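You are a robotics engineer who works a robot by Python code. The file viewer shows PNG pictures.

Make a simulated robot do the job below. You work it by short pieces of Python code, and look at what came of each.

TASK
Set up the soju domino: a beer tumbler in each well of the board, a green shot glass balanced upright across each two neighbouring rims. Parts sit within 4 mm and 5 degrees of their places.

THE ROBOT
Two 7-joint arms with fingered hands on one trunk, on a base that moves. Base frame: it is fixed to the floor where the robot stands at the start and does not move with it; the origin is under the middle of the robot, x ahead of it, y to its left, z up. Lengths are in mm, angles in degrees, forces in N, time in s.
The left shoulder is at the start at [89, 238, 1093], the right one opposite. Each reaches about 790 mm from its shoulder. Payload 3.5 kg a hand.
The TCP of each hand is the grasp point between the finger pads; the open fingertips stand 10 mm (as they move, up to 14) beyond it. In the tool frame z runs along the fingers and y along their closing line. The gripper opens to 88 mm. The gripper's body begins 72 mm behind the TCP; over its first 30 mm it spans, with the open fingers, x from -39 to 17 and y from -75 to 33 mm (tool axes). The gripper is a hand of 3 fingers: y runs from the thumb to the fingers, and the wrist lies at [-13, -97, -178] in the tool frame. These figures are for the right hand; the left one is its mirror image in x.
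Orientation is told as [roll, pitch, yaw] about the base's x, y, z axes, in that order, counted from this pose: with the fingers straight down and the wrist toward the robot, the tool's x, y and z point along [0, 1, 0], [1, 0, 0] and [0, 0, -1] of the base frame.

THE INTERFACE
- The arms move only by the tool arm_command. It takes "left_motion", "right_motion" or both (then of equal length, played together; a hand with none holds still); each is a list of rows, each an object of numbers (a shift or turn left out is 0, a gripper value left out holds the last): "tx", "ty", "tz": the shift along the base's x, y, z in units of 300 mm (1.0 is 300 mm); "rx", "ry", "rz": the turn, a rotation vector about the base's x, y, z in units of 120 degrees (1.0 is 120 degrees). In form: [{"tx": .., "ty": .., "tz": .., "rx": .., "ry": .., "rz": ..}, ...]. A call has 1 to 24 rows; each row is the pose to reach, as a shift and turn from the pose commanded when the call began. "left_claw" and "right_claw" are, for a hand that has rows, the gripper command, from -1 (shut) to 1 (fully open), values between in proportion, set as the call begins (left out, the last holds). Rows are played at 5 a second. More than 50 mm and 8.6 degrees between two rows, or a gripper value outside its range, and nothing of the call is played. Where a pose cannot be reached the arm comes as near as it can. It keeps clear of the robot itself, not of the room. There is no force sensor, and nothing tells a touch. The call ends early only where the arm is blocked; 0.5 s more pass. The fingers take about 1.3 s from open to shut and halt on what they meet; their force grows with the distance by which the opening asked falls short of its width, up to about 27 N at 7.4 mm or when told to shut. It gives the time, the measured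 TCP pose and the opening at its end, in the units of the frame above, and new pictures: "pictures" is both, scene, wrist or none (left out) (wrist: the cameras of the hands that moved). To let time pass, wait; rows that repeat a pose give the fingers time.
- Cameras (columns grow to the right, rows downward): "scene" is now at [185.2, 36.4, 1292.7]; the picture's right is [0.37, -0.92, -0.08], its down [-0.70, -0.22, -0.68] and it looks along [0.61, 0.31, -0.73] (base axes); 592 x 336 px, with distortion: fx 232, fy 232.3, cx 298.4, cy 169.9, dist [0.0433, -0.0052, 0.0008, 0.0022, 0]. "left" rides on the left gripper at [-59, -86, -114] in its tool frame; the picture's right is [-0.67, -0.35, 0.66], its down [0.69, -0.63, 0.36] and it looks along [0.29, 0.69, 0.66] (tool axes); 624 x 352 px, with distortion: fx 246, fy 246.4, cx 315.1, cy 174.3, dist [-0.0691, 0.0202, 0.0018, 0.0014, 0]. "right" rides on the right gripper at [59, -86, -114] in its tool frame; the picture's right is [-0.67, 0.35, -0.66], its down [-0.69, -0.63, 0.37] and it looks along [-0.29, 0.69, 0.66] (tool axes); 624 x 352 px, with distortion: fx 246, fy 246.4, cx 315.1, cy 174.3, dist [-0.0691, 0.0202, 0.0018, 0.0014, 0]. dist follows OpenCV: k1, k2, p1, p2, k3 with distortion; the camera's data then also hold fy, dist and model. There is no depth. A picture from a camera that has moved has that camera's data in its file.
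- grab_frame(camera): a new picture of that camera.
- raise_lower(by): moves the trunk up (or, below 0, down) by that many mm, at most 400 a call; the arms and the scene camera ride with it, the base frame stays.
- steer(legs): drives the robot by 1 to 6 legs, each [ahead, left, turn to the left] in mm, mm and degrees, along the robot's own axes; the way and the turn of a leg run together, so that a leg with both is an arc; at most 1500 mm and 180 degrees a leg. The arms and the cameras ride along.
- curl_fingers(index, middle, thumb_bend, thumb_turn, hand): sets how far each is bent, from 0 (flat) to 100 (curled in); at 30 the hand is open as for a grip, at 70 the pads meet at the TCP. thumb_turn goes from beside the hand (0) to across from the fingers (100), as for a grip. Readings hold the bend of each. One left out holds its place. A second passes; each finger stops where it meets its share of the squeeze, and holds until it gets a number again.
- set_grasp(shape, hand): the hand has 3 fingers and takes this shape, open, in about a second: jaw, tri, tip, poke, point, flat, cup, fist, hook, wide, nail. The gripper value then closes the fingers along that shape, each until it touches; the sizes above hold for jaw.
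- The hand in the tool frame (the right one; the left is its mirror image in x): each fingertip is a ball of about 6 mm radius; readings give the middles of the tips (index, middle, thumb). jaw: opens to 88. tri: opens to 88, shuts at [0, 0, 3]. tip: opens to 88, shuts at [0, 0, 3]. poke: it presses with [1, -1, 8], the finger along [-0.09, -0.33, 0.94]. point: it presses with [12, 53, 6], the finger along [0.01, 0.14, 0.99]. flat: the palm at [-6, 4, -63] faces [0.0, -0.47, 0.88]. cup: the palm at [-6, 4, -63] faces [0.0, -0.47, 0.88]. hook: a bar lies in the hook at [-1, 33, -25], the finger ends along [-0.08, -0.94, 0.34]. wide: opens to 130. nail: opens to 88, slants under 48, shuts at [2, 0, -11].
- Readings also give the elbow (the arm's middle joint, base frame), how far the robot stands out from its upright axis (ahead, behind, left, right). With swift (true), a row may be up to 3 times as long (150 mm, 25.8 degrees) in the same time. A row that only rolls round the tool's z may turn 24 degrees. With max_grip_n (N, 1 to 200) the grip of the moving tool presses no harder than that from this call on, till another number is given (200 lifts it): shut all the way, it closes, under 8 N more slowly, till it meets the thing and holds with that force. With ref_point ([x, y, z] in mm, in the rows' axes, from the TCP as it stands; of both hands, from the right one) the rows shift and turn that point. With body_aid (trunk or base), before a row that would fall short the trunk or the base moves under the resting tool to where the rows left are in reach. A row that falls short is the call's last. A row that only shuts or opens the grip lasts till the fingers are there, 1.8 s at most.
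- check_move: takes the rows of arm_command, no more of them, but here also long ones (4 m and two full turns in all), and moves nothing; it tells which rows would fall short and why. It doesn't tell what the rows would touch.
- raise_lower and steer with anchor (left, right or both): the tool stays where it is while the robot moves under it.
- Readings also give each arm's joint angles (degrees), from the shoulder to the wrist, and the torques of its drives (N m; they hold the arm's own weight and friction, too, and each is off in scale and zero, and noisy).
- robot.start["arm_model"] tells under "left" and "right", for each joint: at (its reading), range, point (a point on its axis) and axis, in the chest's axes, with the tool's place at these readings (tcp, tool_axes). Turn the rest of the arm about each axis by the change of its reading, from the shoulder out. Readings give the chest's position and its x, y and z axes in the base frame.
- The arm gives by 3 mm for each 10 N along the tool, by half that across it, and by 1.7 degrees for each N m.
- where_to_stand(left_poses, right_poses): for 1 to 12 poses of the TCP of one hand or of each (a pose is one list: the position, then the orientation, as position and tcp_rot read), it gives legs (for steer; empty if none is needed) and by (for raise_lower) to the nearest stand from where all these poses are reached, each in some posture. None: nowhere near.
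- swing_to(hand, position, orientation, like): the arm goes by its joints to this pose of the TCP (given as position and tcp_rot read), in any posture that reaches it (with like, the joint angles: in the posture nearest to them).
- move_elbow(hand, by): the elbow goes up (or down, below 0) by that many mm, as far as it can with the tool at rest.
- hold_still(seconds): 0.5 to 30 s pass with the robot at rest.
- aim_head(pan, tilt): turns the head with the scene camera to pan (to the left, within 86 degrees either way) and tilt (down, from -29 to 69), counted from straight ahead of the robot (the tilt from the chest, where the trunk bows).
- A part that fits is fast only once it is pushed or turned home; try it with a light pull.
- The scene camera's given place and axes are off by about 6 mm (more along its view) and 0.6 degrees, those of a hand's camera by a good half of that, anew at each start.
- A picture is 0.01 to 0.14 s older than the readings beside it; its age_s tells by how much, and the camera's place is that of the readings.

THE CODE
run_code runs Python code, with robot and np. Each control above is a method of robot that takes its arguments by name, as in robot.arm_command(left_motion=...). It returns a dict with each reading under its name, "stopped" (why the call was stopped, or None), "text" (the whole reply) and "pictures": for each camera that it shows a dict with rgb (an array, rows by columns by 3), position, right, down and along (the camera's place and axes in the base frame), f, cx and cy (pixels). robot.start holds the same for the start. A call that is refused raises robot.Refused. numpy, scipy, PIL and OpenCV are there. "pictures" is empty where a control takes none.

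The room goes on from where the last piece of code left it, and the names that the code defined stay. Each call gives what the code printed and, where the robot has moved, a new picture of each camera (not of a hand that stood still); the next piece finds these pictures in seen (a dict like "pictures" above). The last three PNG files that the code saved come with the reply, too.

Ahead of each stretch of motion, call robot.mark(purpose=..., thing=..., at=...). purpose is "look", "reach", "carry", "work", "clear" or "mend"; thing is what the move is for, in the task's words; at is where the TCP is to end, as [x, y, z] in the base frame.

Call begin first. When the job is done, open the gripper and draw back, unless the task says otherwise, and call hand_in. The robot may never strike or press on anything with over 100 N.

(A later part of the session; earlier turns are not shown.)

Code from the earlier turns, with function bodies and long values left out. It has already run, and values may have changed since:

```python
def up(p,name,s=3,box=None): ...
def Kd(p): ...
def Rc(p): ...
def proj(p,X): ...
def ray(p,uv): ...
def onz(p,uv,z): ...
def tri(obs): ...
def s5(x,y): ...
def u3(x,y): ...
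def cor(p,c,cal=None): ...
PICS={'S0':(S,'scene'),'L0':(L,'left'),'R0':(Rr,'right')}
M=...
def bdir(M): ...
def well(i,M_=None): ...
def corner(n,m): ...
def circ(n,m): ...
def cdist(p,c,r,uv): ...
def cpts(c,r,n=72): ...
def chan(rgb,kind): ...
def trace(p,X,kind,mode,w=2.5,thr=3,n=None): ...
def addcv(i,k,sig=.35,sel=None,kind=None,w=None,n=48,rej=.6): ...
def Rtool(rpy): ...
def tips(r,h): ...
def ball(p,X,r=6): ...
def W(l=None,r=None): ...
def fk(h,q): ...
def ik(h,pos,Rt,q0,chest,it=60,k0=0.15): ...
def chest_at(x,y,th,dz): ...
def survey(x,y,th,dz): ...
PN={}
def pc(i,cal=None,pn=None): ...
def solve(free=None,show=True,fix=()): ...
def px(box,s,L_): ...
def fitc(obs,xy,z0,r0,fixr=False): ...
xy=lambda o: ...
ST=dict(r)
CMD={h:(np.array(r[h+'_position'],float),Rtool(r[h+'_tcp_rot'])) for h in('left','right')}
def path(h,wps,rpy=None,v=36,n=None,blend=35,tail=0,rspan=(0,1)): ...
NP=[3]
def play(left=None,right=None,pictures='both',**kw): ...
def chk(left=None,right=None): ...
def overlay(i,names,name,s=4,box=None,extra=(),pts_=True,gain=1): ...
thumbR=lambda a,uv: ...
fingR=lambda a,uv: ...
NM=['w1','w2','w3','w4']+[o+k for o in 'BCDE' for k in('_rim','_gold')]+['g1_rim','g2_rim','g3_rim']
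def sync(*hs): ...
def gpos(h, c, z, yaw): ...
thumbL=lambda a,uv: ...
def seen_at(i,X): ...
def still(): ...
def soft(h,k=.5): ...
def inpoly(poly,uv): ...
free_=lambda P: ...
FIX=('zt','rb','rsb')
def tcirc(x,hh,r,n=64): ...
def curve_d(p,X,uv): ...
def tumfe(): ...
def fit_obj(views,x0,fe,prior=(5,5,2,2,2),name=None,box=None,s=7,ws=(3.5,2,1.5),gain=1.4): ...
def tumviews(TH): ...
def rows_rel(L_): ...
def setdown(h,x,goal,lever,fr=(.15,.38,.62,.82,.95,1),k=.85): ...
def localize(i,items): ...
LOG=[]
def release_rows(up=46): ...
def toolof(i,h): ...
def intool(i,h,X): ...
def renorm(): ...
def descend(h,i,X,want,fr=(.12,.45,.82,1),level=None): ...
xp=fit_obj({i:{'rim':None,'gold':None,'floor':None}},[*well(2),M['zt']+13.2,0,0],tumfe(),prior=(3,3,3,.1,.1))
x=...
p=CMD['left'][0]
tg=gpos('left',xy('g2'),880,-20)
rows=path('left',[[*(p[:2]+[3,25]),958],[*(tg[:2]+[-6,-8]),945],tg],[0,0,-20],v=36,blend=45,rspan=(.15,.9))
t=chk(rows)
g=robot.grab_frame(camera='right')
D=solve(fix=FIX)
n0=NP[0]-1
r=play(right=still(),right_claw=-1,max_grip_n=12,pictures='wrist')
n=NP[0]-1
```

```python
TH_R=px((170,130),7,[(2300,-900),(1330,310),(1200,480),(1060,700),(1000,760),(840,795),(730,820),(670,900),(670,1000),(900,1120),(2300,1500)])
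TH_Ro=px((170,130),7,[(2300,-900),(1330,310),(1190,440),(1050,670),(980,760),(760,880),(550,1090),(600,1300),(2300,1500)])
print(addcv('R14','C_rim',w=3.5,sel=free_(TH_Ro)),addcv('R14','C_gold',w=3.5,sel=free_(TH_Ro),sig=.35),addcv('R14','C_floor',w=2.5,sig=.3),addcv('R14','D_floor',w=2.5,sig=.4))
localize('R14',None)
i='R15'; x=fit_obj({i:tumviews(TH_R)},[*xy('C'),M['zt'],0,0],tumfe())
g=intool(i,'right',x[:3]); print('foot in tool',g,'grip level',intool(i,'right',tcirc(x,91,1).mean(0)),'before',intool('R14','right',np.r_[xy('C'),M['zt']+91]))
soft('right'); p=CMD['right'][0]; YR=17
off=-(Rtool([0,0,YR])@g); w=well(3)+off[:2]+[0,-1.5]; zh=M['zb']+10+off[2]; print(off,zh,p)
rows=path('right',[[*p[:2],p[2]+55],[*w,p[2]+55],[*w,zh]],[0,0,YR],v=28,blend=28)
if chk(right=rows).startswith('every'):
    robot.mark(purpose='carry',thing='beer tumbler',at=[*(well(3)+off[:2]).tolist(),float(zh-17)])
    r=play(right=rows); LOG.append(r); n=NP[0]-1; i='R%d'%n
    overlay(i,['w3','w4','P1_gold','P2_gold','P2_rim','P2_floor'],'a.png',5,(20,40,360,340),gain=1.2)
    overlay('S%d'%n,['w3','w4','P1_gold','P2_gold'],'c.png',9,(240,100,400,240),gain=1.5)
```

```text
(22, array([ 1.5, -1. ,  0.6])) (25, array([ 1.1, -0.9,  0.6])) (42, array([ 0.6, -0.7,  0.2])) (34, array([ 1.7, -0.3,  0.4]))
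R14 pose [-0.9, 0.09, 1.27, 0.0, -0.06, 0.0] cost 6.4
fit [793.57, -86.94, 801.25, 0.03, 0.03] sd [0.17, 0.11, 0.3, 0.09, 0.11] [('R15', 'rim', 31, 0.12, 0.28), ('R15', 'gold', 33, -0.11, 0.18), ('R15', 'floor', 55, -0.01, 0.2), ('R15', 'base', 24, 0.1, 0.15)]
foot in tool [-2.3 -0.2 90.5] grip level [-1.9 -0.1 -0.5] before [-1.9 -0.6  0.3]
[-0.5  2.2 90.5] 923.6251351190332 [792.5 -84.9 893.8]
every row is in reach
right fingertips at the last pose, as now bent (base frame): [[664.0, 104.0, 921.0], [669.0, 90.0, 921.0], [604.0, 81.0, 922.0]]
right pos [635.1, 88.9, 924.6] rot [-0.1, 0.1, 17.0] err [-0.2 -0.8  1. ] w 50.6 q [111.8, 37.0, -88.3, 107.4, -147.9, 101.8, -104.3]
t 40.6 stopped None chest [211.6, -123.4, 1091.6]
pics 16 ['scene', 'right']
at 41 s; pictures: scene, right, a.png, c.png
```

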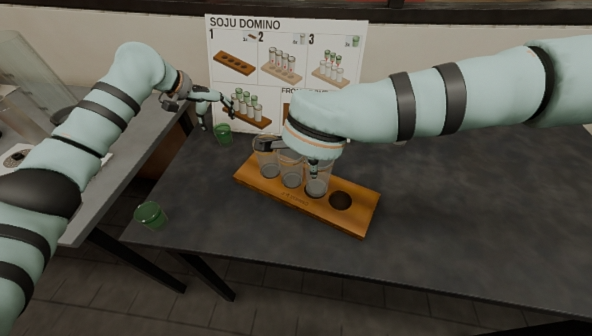

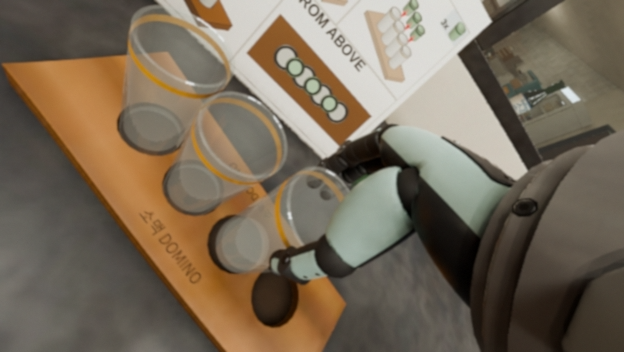

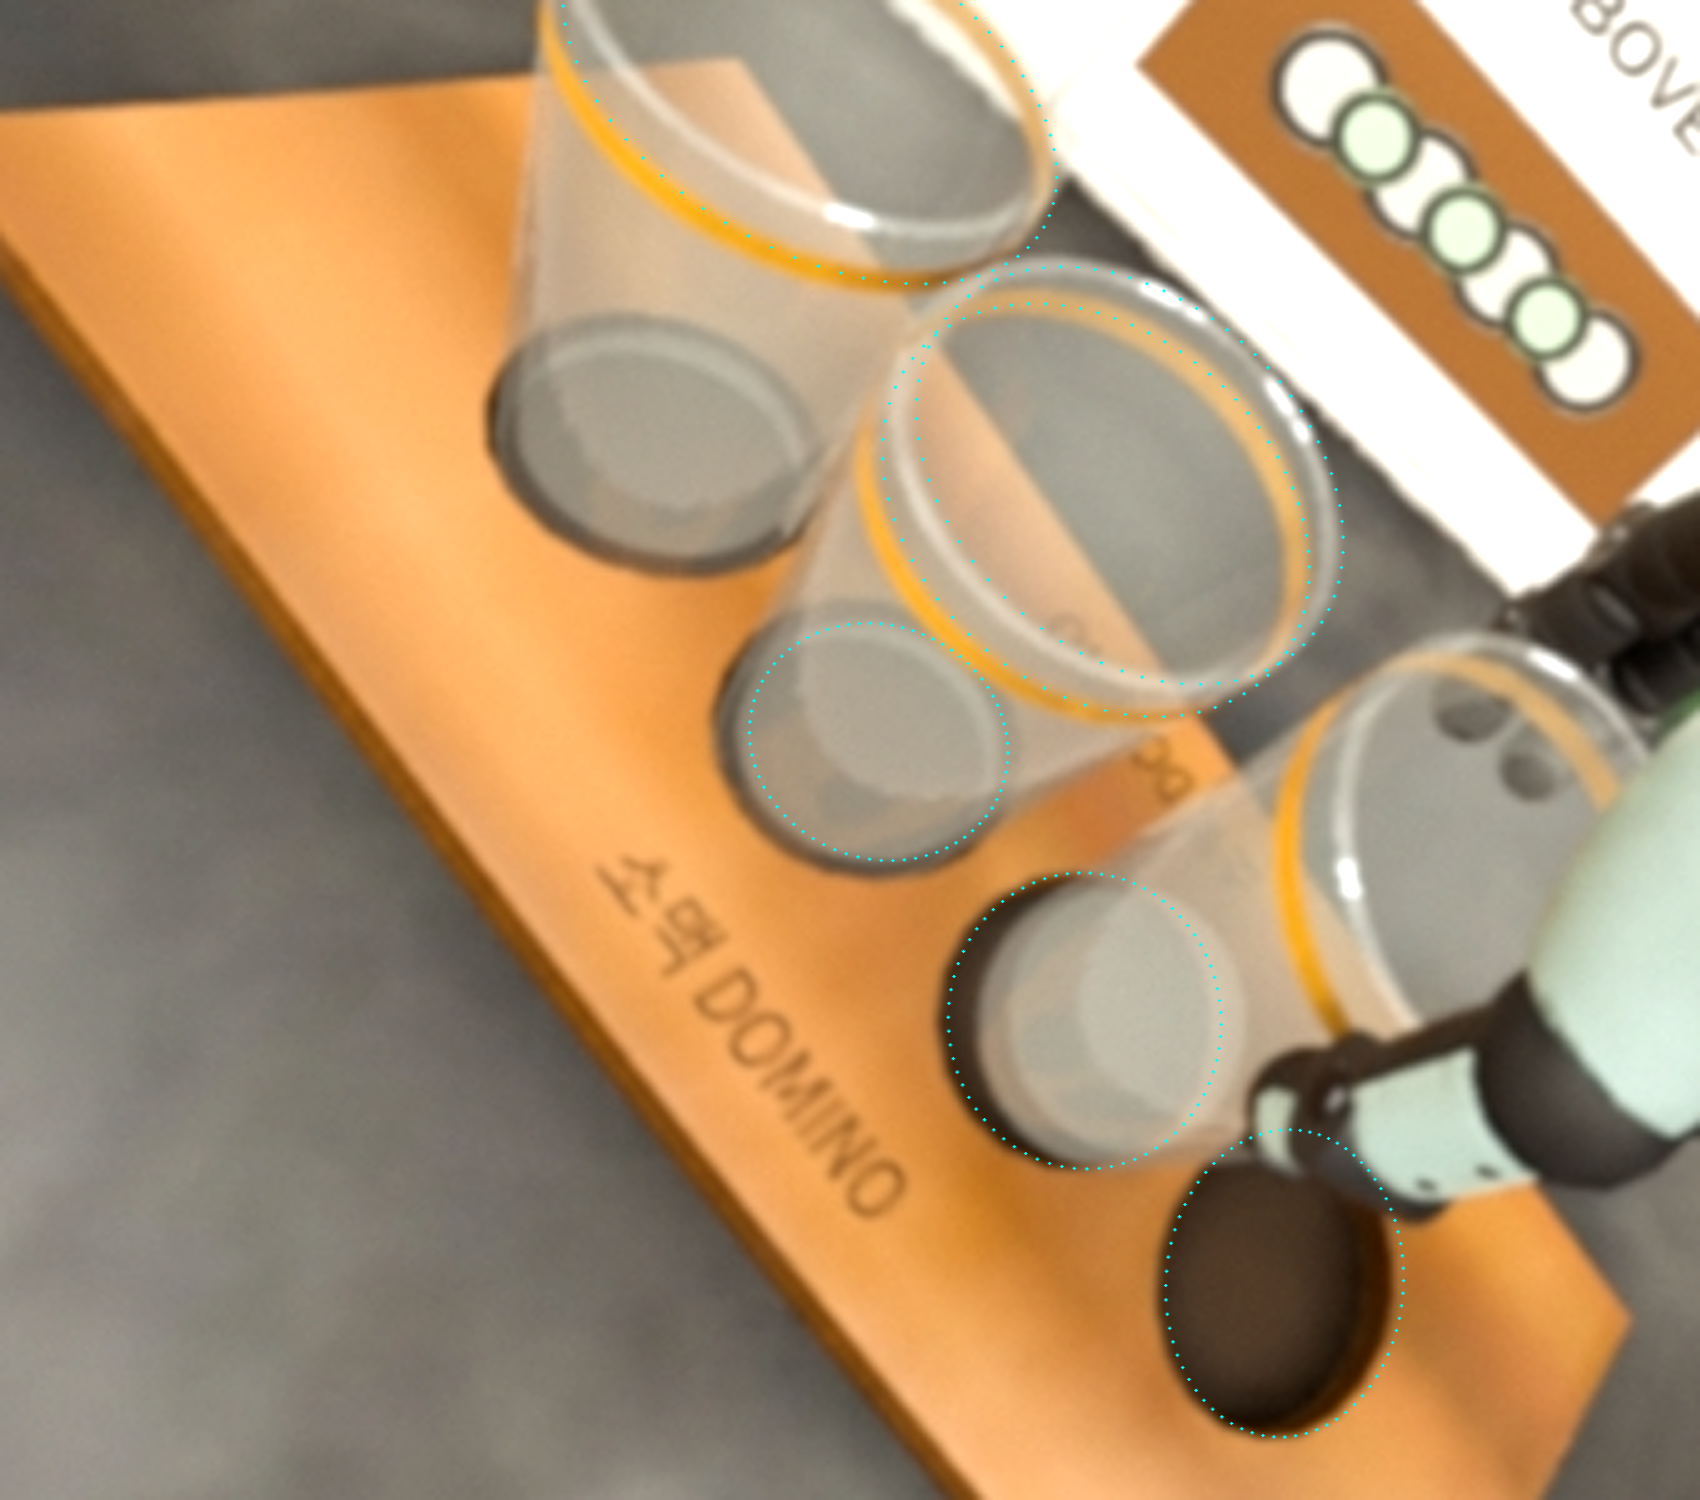

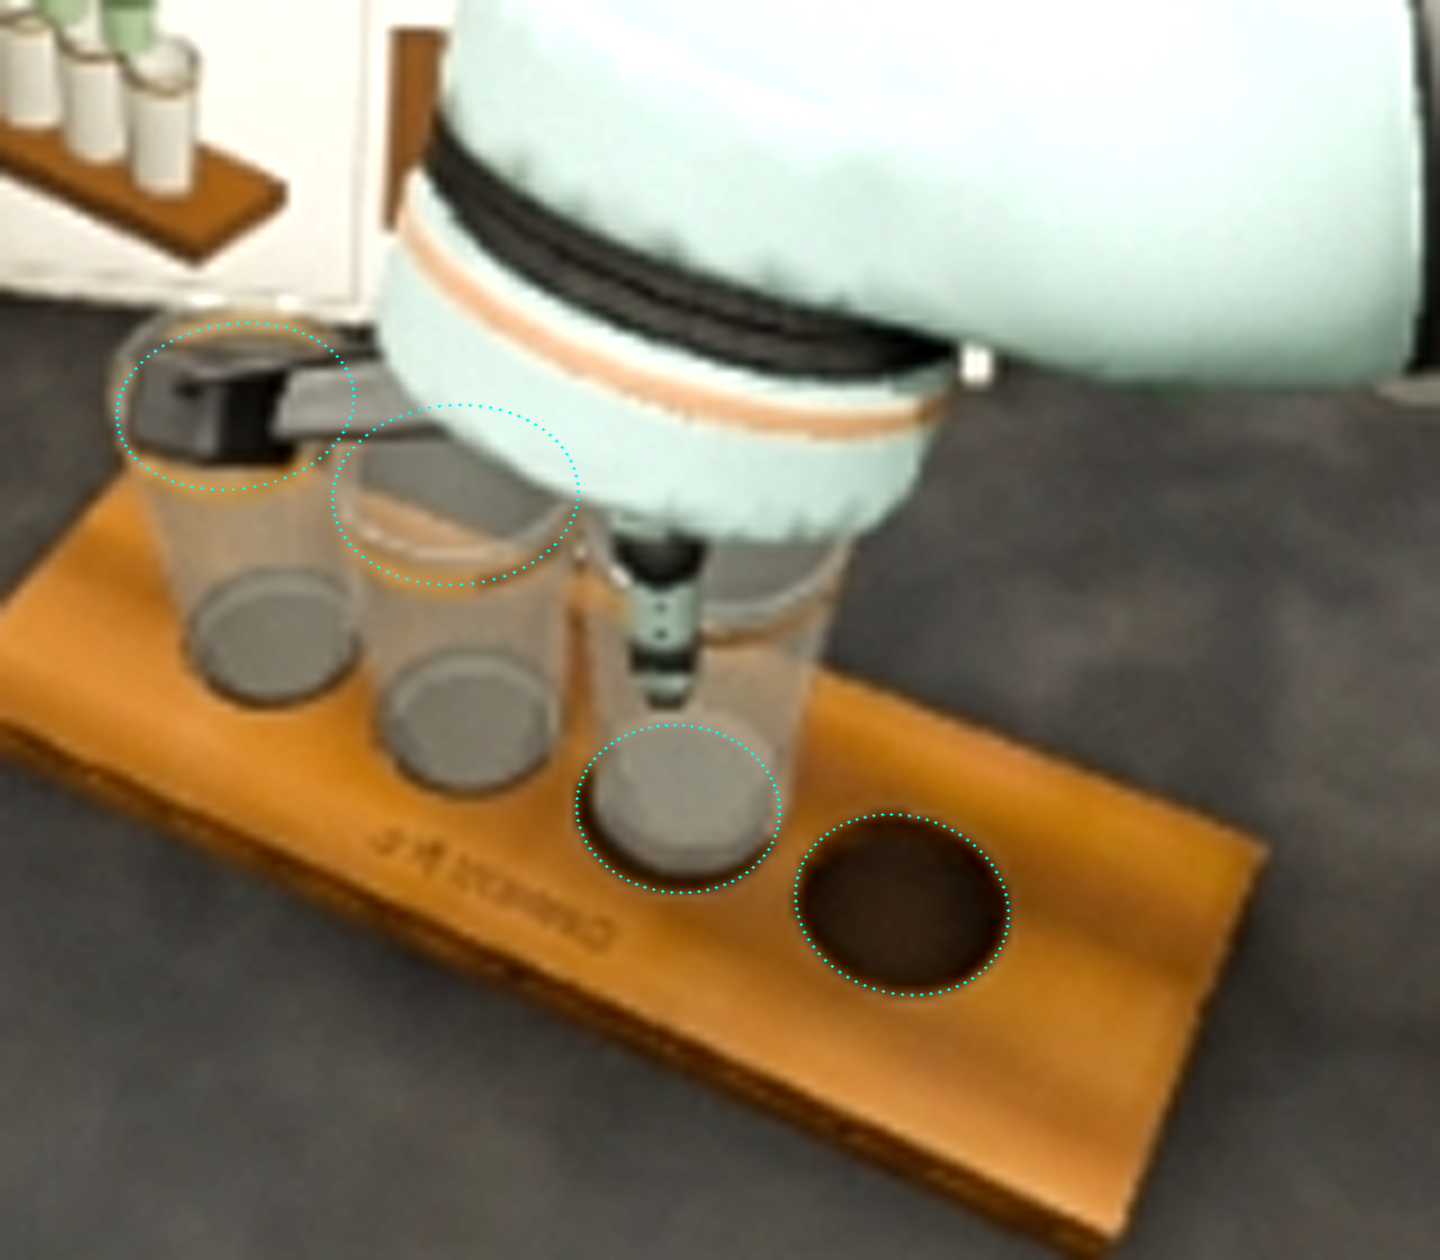

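```python
def track(i,items):
    for w in(4,2):
        out=[addcv(i,k,sig=sg,w=w,sel=sel) for k,sg,sel in items]; localize(i,None)
    print([(it[0],o) for it,o in zip(items,out)])
near=lambda t:(lambda a,uv:abs(a)>t)
track('R16',[('w4',.2,lambda a,uv:uv[:,1]>286),('w3',.2,near(110)),('w2',.3,near(110)),('w1',.3,near(110)),('P2_gold',.4,None),('P2_rim',.5,None),('P1_gold',.4,near(90))])
addcv('S16','w4',sig=.2); addcv('S16','w3',sig=.3,sel=near(120))
D=solve(fix=FIX);renorm();print([d for d in D if d[0][1:]=='16'],PN['R16'])
x=fit_obj({'R16':tumviews(TH_R)},[*(well(3)+[0,-1.5]),M['zb']+10,0,0],tumfe(),name='a.png',box=(150,80,360,335),s=6,gain=1.2)
print('offset',x[:2]-well(3),'foot above board',x[2]-M['zb'],intool('R16','right',x[:3]),r['right_joint torques'])
x2=fit_obj({'R16':tumviews(TH_R),'S16':{'base':near(130)}},x,tumfe())
```

```text
R16 pose [1.58, -0.13, 0.78, -0.03, 0.03, -0.01] cost 11.9
R16 pose [1.59, -0.14, 0.75, -0.04, 0.03, -0.01] cost 10.9
[('w4', (28, array([-0.1,  0. , -0.5]))), ('w3', (19, array([ 0.4, -0.2,  0. ]))), ('w2', (18, array([0.3, 0.2, 0. ]))), ('w1', (19, array([0.4, 0.3, 0. ]))), ('P2_gold', (47, array([-0. ,  0. ,  0.1]))), ('P2_rim', (42, array([ 0., -0.,  0.]))), ('P1_gold', (24, array([-0.1, -0.1, -0.1])))]
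cost 205.5
bx 634.3±1.2, by 120.4±1.1, ba 2.6±0.1, sp 62.9±0.1, zb 823.0±1.9, rw 26.7±0.1, bl 169.1±0.4, bw 59.8±0.4, H 106.7±1.9, rt 28.8±0.1, hg 97.5±1.9, rg 29.4±0.1, h 50.9±1.9, rs 23.9±0.1, Ax 486.4±1.2, Ay 337.6±1.1, Bx 571.4±1.3, By 403.9±1.2, Cx 793.3±1.4, Cy -87.4±1.3, Dx 917.5±1.5, Dy -25.4±1.4, g1x 392.7±1.2, g1y 356.7±1.2, g2x 666.5±1.3, g2y 405.1±1.2, g3x 884.5±1.4, g3y 42.4±1.3, Ex 445.3±1.2, Ey 263.0±1.1, rf 22.4±0.1, hf 6.5±1.9, dz 14.0±0.3, P1x 630.1±1.2, P1y 215.0±1.1, P2x 632.1±1.2, P2y 151.4±1.1, P3x 635.8±1.6, P3y 89.0±1.5, P4x 638.7±1.6, P4y 26.2±1.5
scene [0.37, -2.31, 5.31, 0.52, 0.08, 0.04] [1.33, 1.47, 1.84, 0.08, 0.09, 0.08] 0.13
left [-0.19, -0.85, 2.2, 0.2, 0.15, -0.09] [1.38, 1.14, 1.64, 0.08, 0.07, 0.07] 0.17
right [-0.06, 2.79, -3.84, 0.27, 0.17, 0.03] [1.38, 1.28, 1.7, 0.09, 0.08, 0.09] 0.39
[('R16', 'w4', 28, 0.03, 0.11), ('R16', 'w3', 19, -0.03, 0.2), ('R16', 'w2', 18, -0.09, 0.22), ('R16', 'w1', 19, 0.0, 0.21), ('R16', 'P2_gold', 47, -0.14, 0.13), ('R16', 'P2_rim', 42, -0.0, 0.24), ('R16', 'P1_gold', 24, 0.03, 0.16), ('S16', 'w4', 48, 0.01, 0.1), ('S16', 'w3', 16, -0.06, 0.14)] [ 1.4 -0.1  0.4 -0.   0.  -0. ]
fit [634.35, 86.26, 834.9, 0.75, 0.22] sd [0.16, 0.1, 0.29, 0.08, 0.11] [('R16', 'rim', 30, 0.2, 0.25), ('R16', 'gold', 33, -0.09, 0.1), ('R16', 'floor', 58, -0.0, 0.2), ('R16', 'base', 24, -0.09, 0.15)]
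offset [-1.4 -2.7] foot above board 11.908325088842616 [-1.3 -0.2 90.4] [12.92, 3.94, 6.78, -1.29, -0.52, 0.06, 0.09]
fit [634.33, 86.23, 834.85, 0.73, 0.26] sd [0.16, 0.1, 0.29, 0.08, 0.1] [('R16', 'rim', 30, 0.15, 0.2), ('R16', 'gold', 33, -0.1, 0.1), ('R16', 'floor', 58, -0.01, 0.22), ('R16', 'base', 24, -0.09, 0.18), ('S16', 'base', 18, -0.3, 0.3)]
at 41 s; pictures: a.png
```

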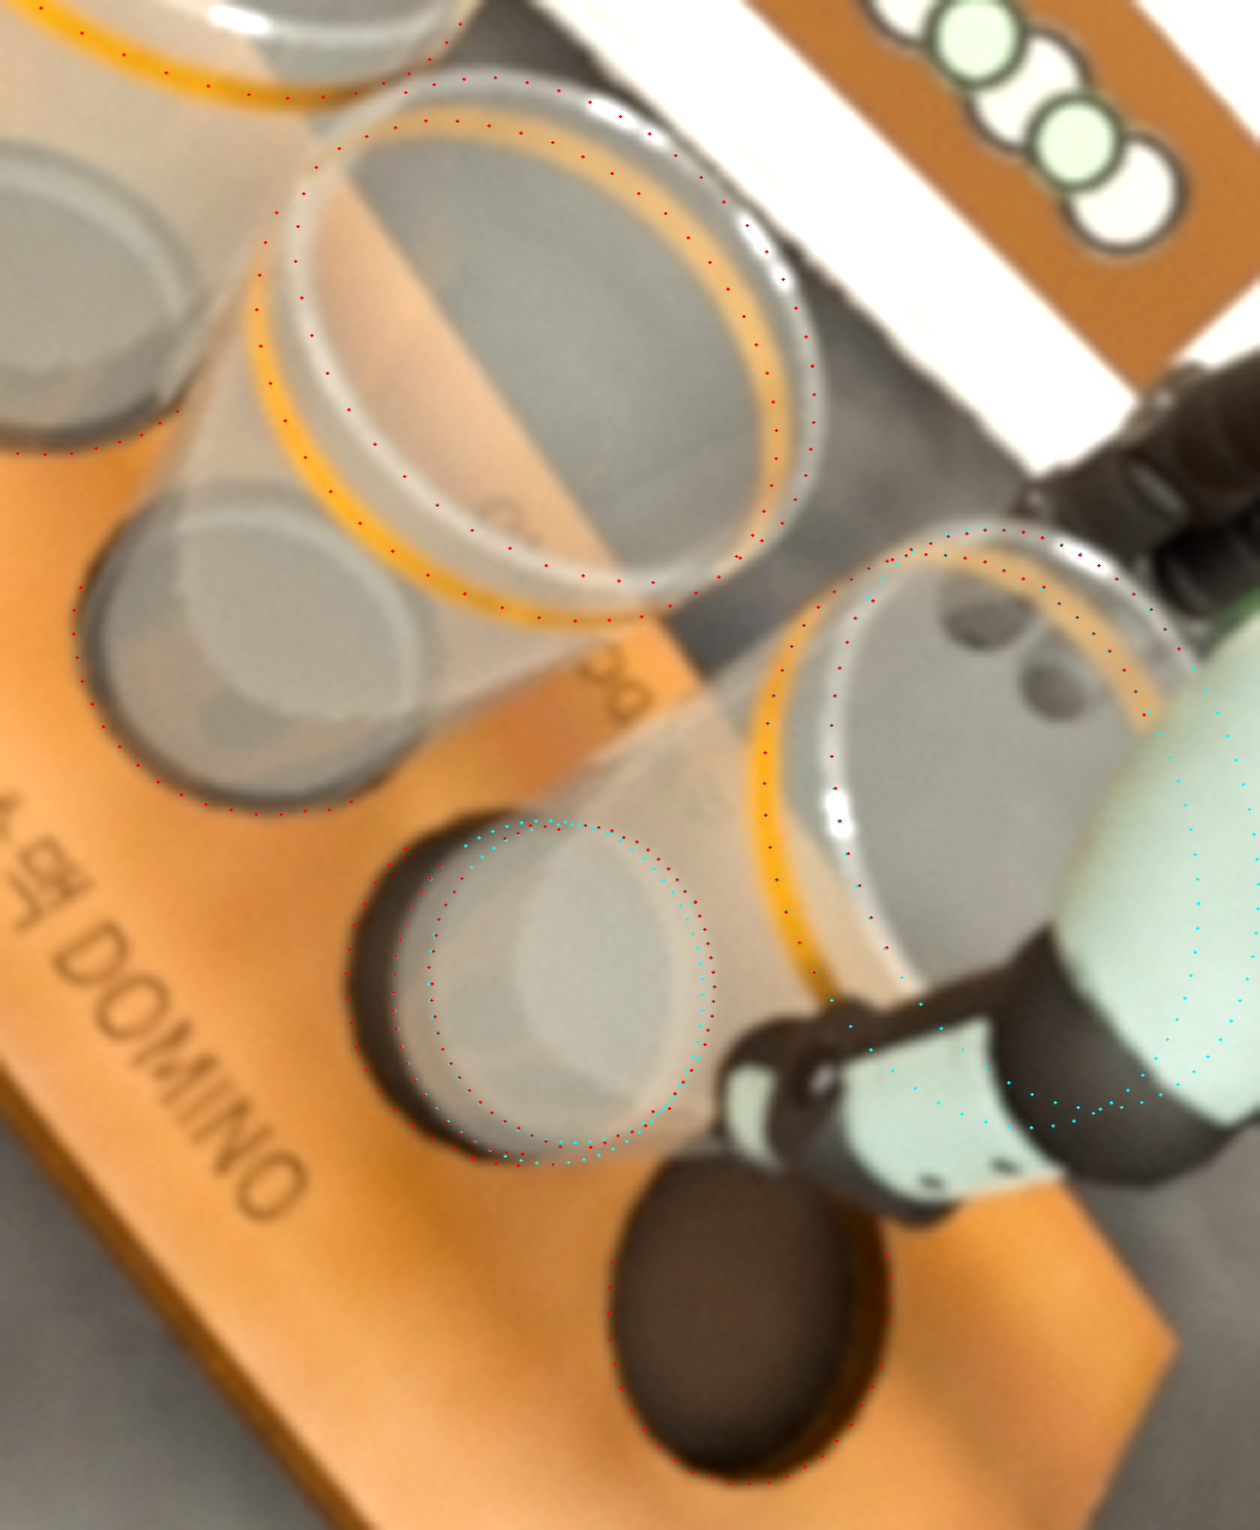

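```python
r=play(right=setdown('right',x2,[*(well(3)+[-.1,-.3]),M['zb']-7.7],90,fr=(.12,.33,.58,.8,.94,1))); LOG.append(r); n=NP[0]-1; i='R%d'%n
track(i,[('w4',.2,lambda a,uv:uv[:,1]>292),('w2',.3,near(110)),('w1',.3,near(110)),('P2_gold',.4,None),('P2_rim',.5,None),('P1_gold',.4,near(90))])
x=fit_obj({i:{k:v for k,v in tumviews(TH_R).items() if k!='base'}},[*well(3),M['zb']-6.5,0,0],tumfe(),name='a.png',box=(150,80,360,335),s=6,gain=1.2)
print('offset',x[:2]-well(3),'foot',x[2]-M['zb'],intool(i,'right',x[:3]),r['right_joint torques'])
```

```text
right pos [635.6, 92.5, 906.3] rot [-0.7, 0.0, 17.0] err [-0.7 -0.7  2.2] w 50.6 q [111.9, 34.8, -92.3, 105.4, -147.2, 97.8, -100.9]
t 42.1 stopped None chest [209.0, -124.6, 1094.5]
pics 17 ['scene', 'right']
R17 pose [0.48, 0.34, -0.32, 0.03, -0.01, 0.04] cost 9.6
R17 pose [0.51, 0.36, -0.34, 0.03, -0.01, 0.04] cost 9.4
[('w4', (27, array([-0.1, -0.1, -0.5]))), ('w2', (19, array([ 0.2,  0.1, -0. ]))), ('w1', (19, array([0.4, 0.3, 0.1]))), ('P2_gold', (41, array([-0.1,  0.1, -0. ]))), ('P2_rim', (36, array([0., 0., 0.]))), ('P1_gold', (24, array([-0.2, -0.2, -0.2])))]
fit [635.59, 90.4, 816.96, 0.12, -0.01] sd [0.19, 0.13, 0.32, 0.1, 0.11] [('R17', 'rim', 30, 0.11, 0.2), ('R17', 'gold', 33, -0.09, 0.18), ('R17', 'floor', 59, -0.01, 0.18)]
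offset [-0.2  1.4] foot -6.0355609555371075 [-0.9 -0.3 90.1] [10.5, 3.1, 5.52, -0.68, 0.02, 0.13, -0.09]
at 42 s; pictures: scene, right, a.png
```

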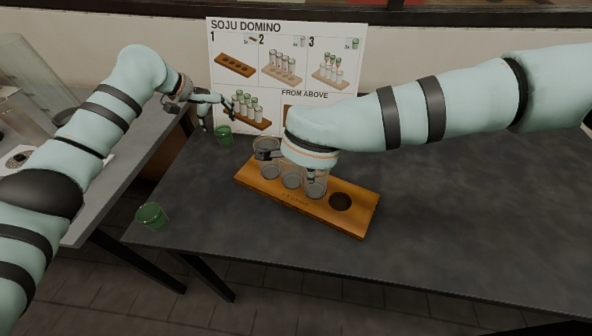

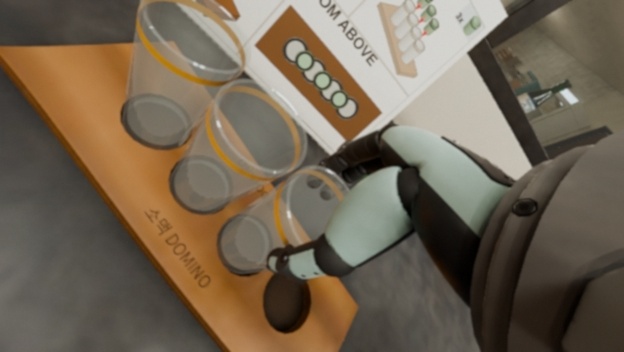

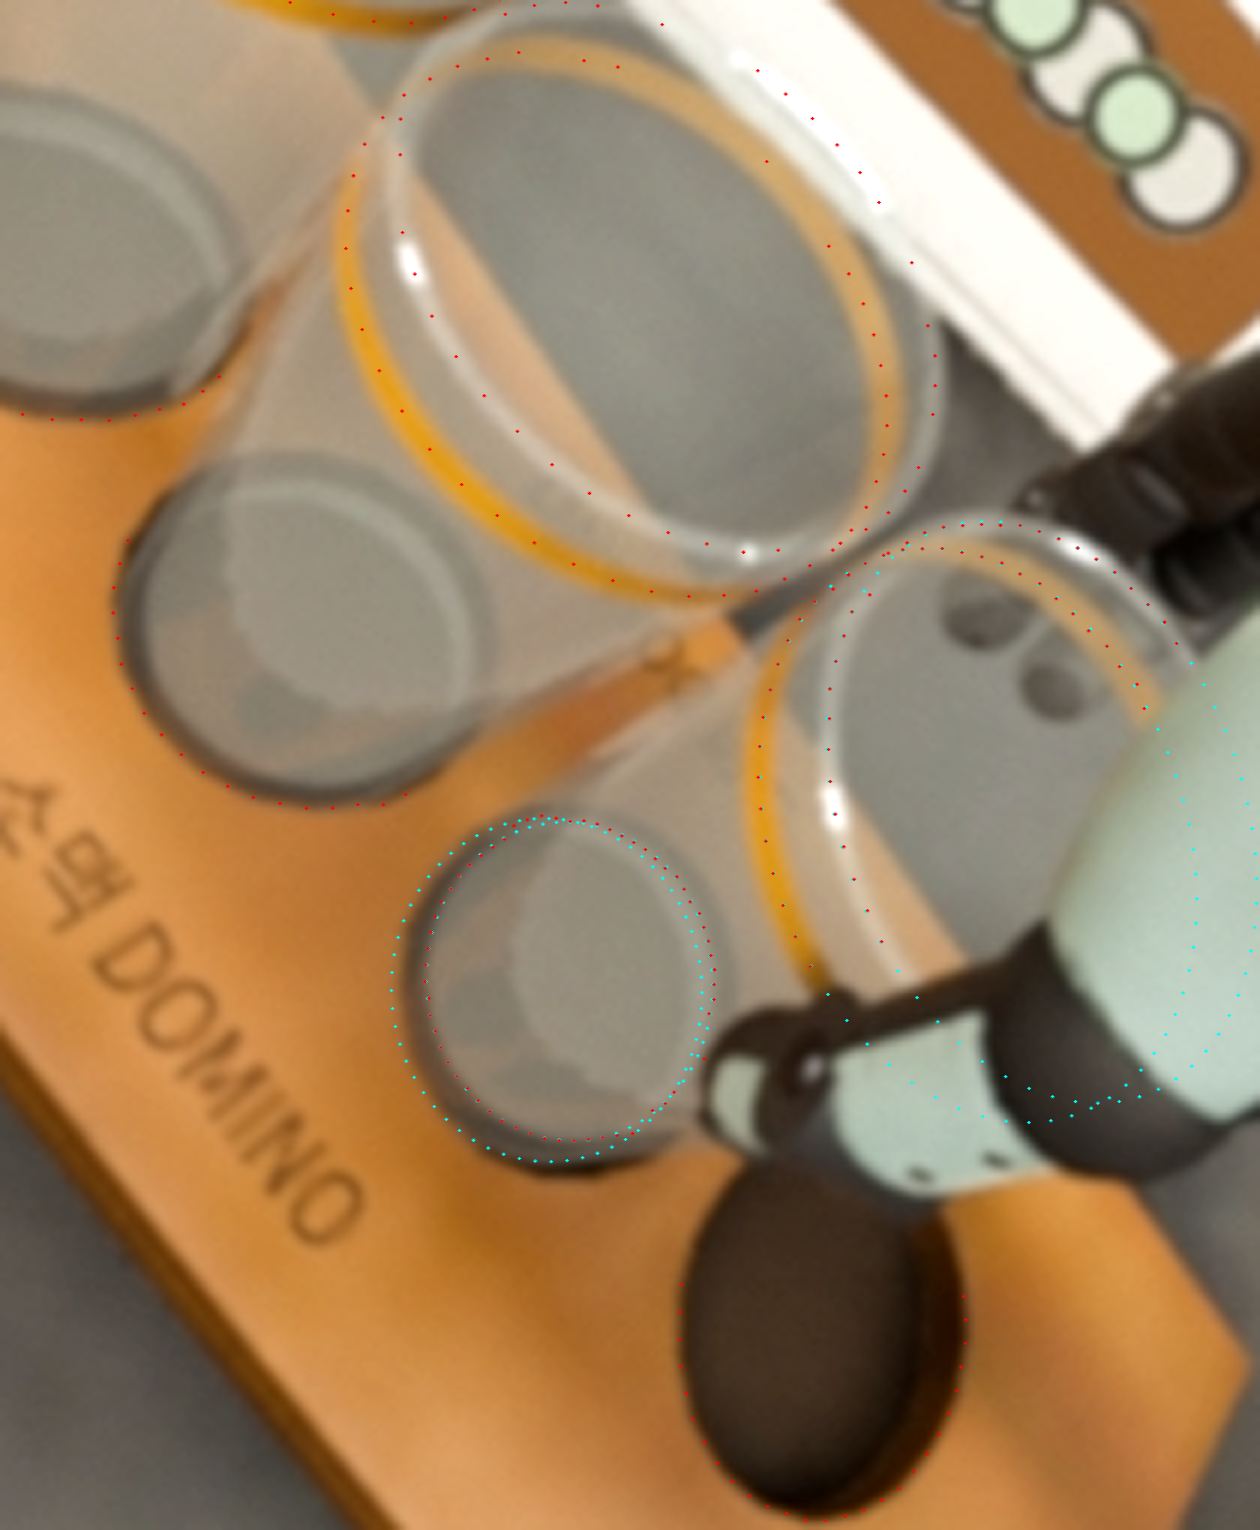

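```python
M['P3x'],M['P3y']=x[:2]
soft('right',.3); p=CMD['right'][0]
robot.mark(purpose='clear',thing='beer tumbler',at=[float(p[0]),float(p[1]),950.])
r=play(right=rows_rel([(np.array([0,0,z]),np.zeros(3)) for z in(.3,5,20,42)]),right_claw=1,pictures='none') if False else None
rows=rows_rel([(np.array([0,0,z]),np.zeros(3)) for z in(0,6,24,44)])
r=play(right=rows,right_claw=1,pictures='none')
p=CMD['right'][0]; tD=gpos('right',xy('D'),933,20)
rows=path('right',[[*(p[:2]+[22,-9]),960],[*tD[:2],960],tD],[0,0,20],v=36,blend=22)
if chk(right=rows).startswith('every'):
    robot.mark(purpose='reach',thing='beer tumbler',at=gpos('right',xy('D'),893.5,20).tolist())
    r=play(right=rows); LOG.append(r); n=NP[0]-1; i='R%d'%n
    track(i,[('D_rim',.35,free_(TH_Ro)),('D_gold',.3,free_(TH_Ro)),('D_floor',.3,near(70)),('g3_rim',.5,lambda a,uv:abs(a)<95)])
    print(intool(i,'right',circ('D_rim',M)[0]))
    overlay(i,['D_rim','D_gold','D_floor','g3_rim'],'a.png',5,(60,40,360,330),gain=1.2)
    overlay('S%d'%n,['w4','P1_gold','P2_gold','P3_gold','g3_rim'],'c.png',6,(200,90,450,250),gain=1.5)
```

```text
right pos [635.3, 92.2, 947.8] rot [-0.7, 0.0, 17.0] err [-0.8 -0.8 -0.9] w 82.4 q [116.3, 37.0, -90.2, 105.7, -142.5, 99.5, -104.4]
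t 48.2 stopped None chest [209.4, -124.6, 1094.4]
every row is in reach
right fingertips at the last pose, as now bent (base frame): [[961.0, -3.0, 930.0], [967.0, -16.0, 930.0], [870.0, -41.0, 932.0]]
right pos [915.2, -24.0, 932.0] rot [0.1, 0.0, 19.7] err [-2.   0.5 -1. ] w 82.4 q [100.3, 53.0, -85.9, 68.5, -125.5, 67.1, -146.0]
t 52.0 stopped None chest [210.2, -124.0, 1095.1]
pics 18 ['scene', 'right']
R18 pose [0.61, 1.52, -0.73, 0.01, 0.02, -0.07] cost 7.7
R18 pose [0.69, 1.58, -0.7, 0.03, -0.01, -0.06] cost 8.6
[('D_rim', (28, array([-0. ,  0.1, -0.1]))), ('D_gold', (34, array([-0. ,  0.1,  0. ]))), ('D_floor', (22, array([-0.3, -0.1, -0.1]))), ('g3_rim', (25, array([ 0.5, -0. ,  0. ])))]
[-0.9  1.3 22.6]
at 52 s; pictures: scene, right, a.png, c.png
```

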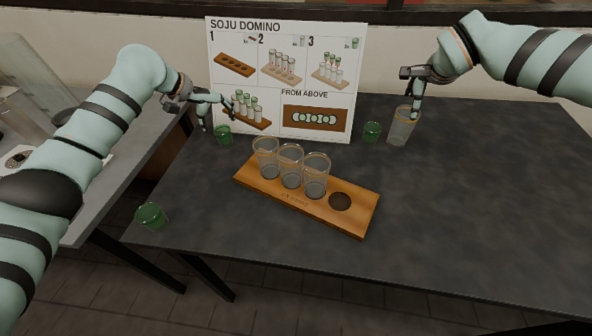

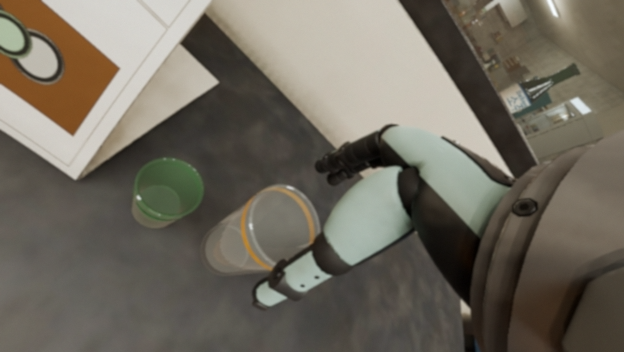

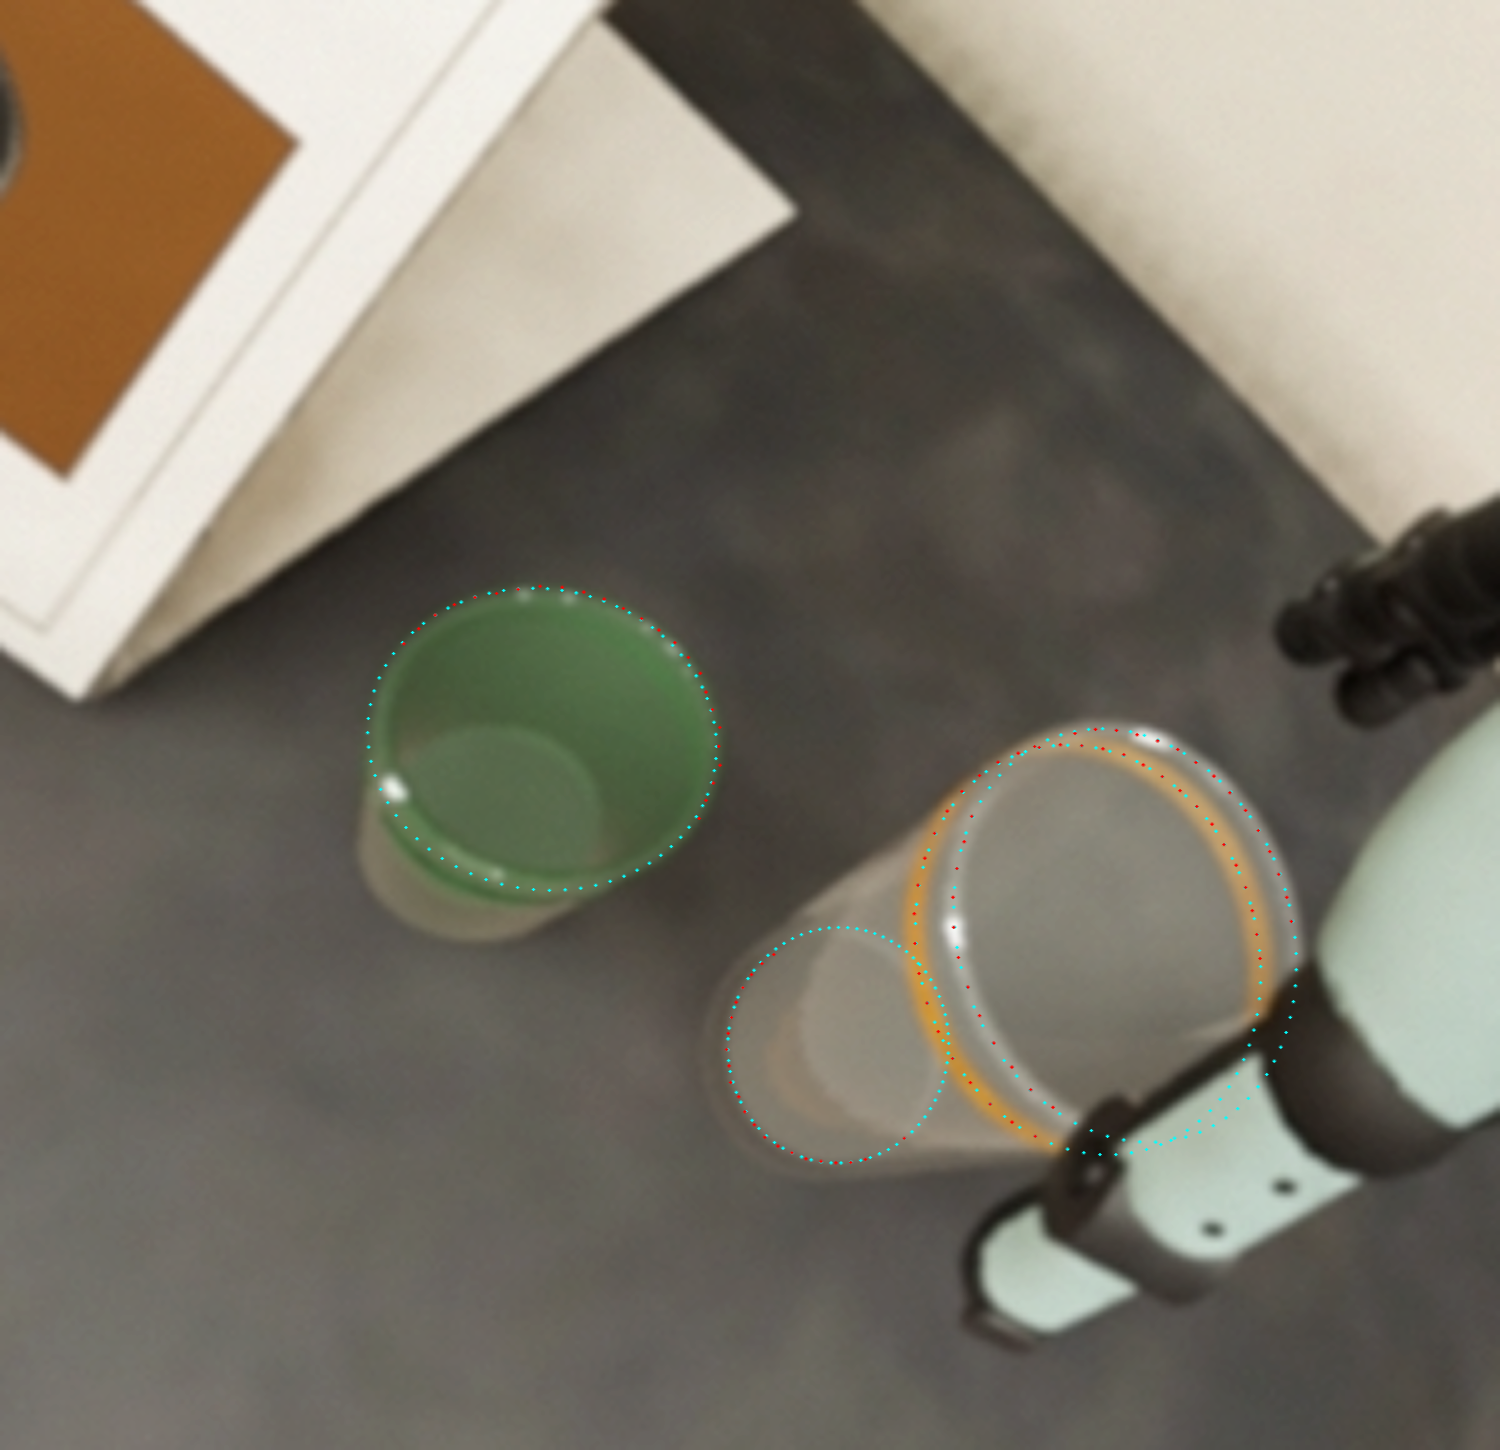

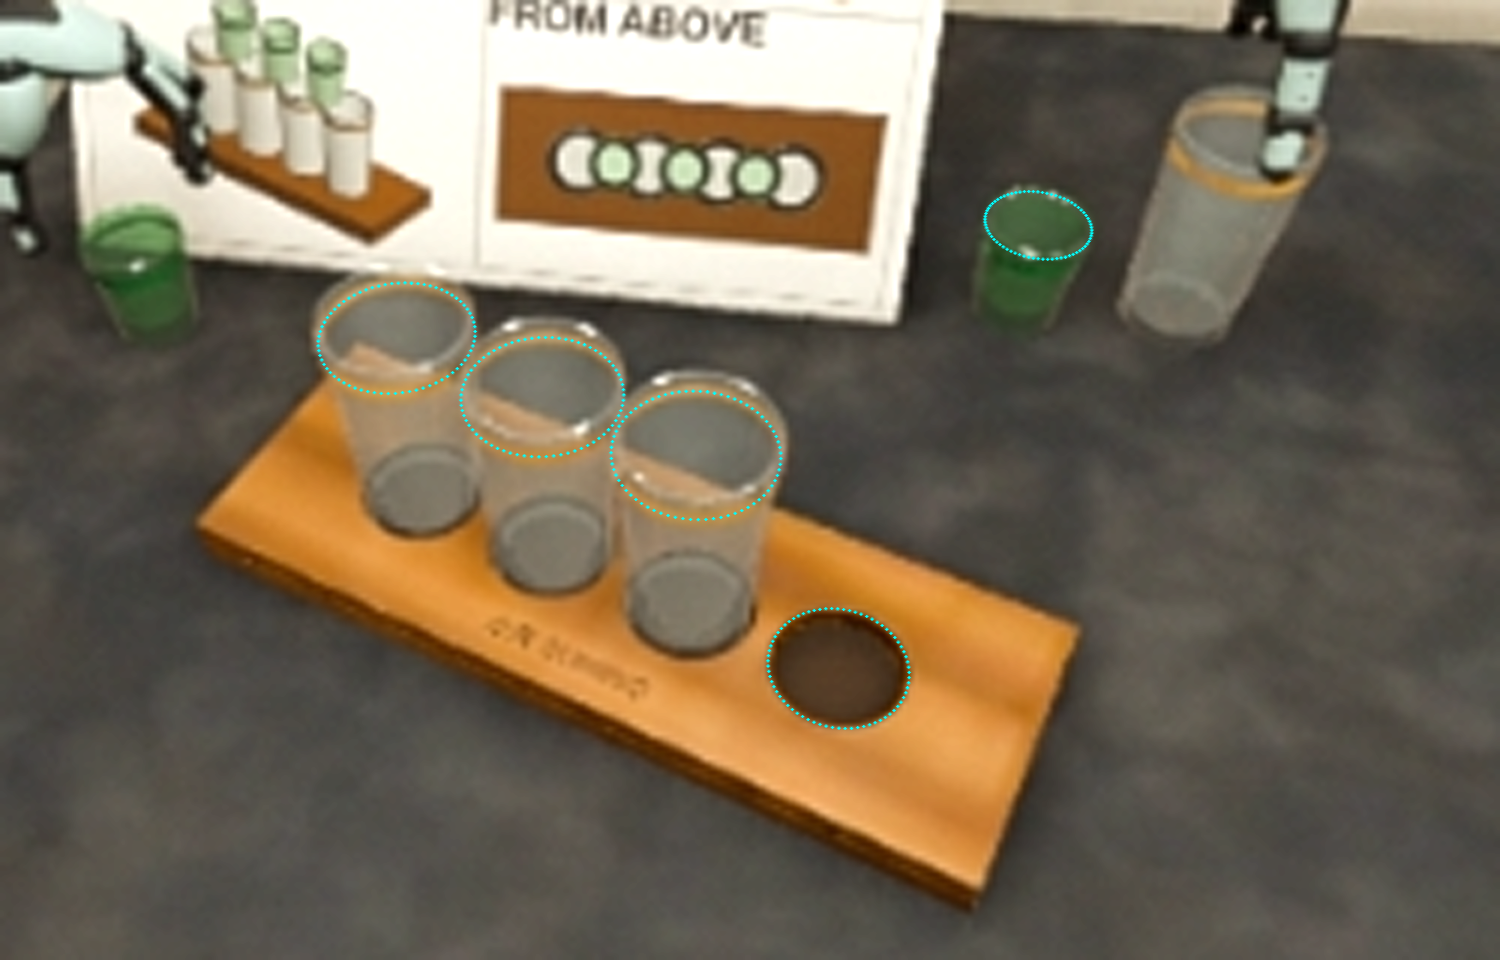

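```python
r=play(right=descend('right','R18',circ('D_rim',M)[0],[-1.6,0,-15.5]),pictures='none')
r=play(right=still(),right_claw=-1,max_grip_n=12,pictures='wrist'); LOG.append(r); n=NP[0]-1; i='R%d'%n
print(r['right_fingertips'],r['right_bend'])
x=fit_obj({i:{k:v for k,v in tumviews(TH_R).items() if k!='base'}},[*xy('D'),M['zt'],0,0],tumfe(),name='a.png',box=(170,130,360,320),gain=1.2)
g=intool(i,'right',x[:3]); print('foot in tool',g,'grip level',intool(i,'right',tcirc(x,91,1).mean(0)))
```

```text
shift [  0.9   1.1 -38.1] turn [0. 0. 0.]
right pos [916.8, -23.5, 892.8] rot [0.1, 0.0, 19.7] err [-1.3 -0.1 -2.1] w 82.4 q [96.7, 51.1, -86.3, 67.3, -127.2, 63.3, -143.0]
t 53.1 stopped None chest [210.2, -124.1, 1095.1]
right pos [916.8, -23.5, 892.9] rot [0.2, 0.0, 19.7] err [-1.3 -0.1 -2. ] w 57.9 q [96.8, 51.2, -86.3, 67.3, -127.2, 63.3, -143.0]
t 55.2 stopped None chest [210.3, -124.0, 1095.1]
pics 19 ['right']
[[5.4, 37.1, 5.2], [-9.9, 33.7, 2.8], [1.1, -30.5, 3.4]] [39.0, 45.0, 48.0, 99.0]
fit [920.88, -24.26, 803.21, 0.03, -0.16] sd [0.21, 0.15, 0.34, 0.11, 0.1] [('R19', 'rim', 32, 0.2, 0.28), ('R19', 'gold', 34, -0.1, 0.13), ('R19', 'floor', 52, -0.01, 0.2)]
foot in tool [-2.   2.3 91.7] grip level [-1.9  2.   0.7]
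at 55 s; pictures: scene, right, a.png
```

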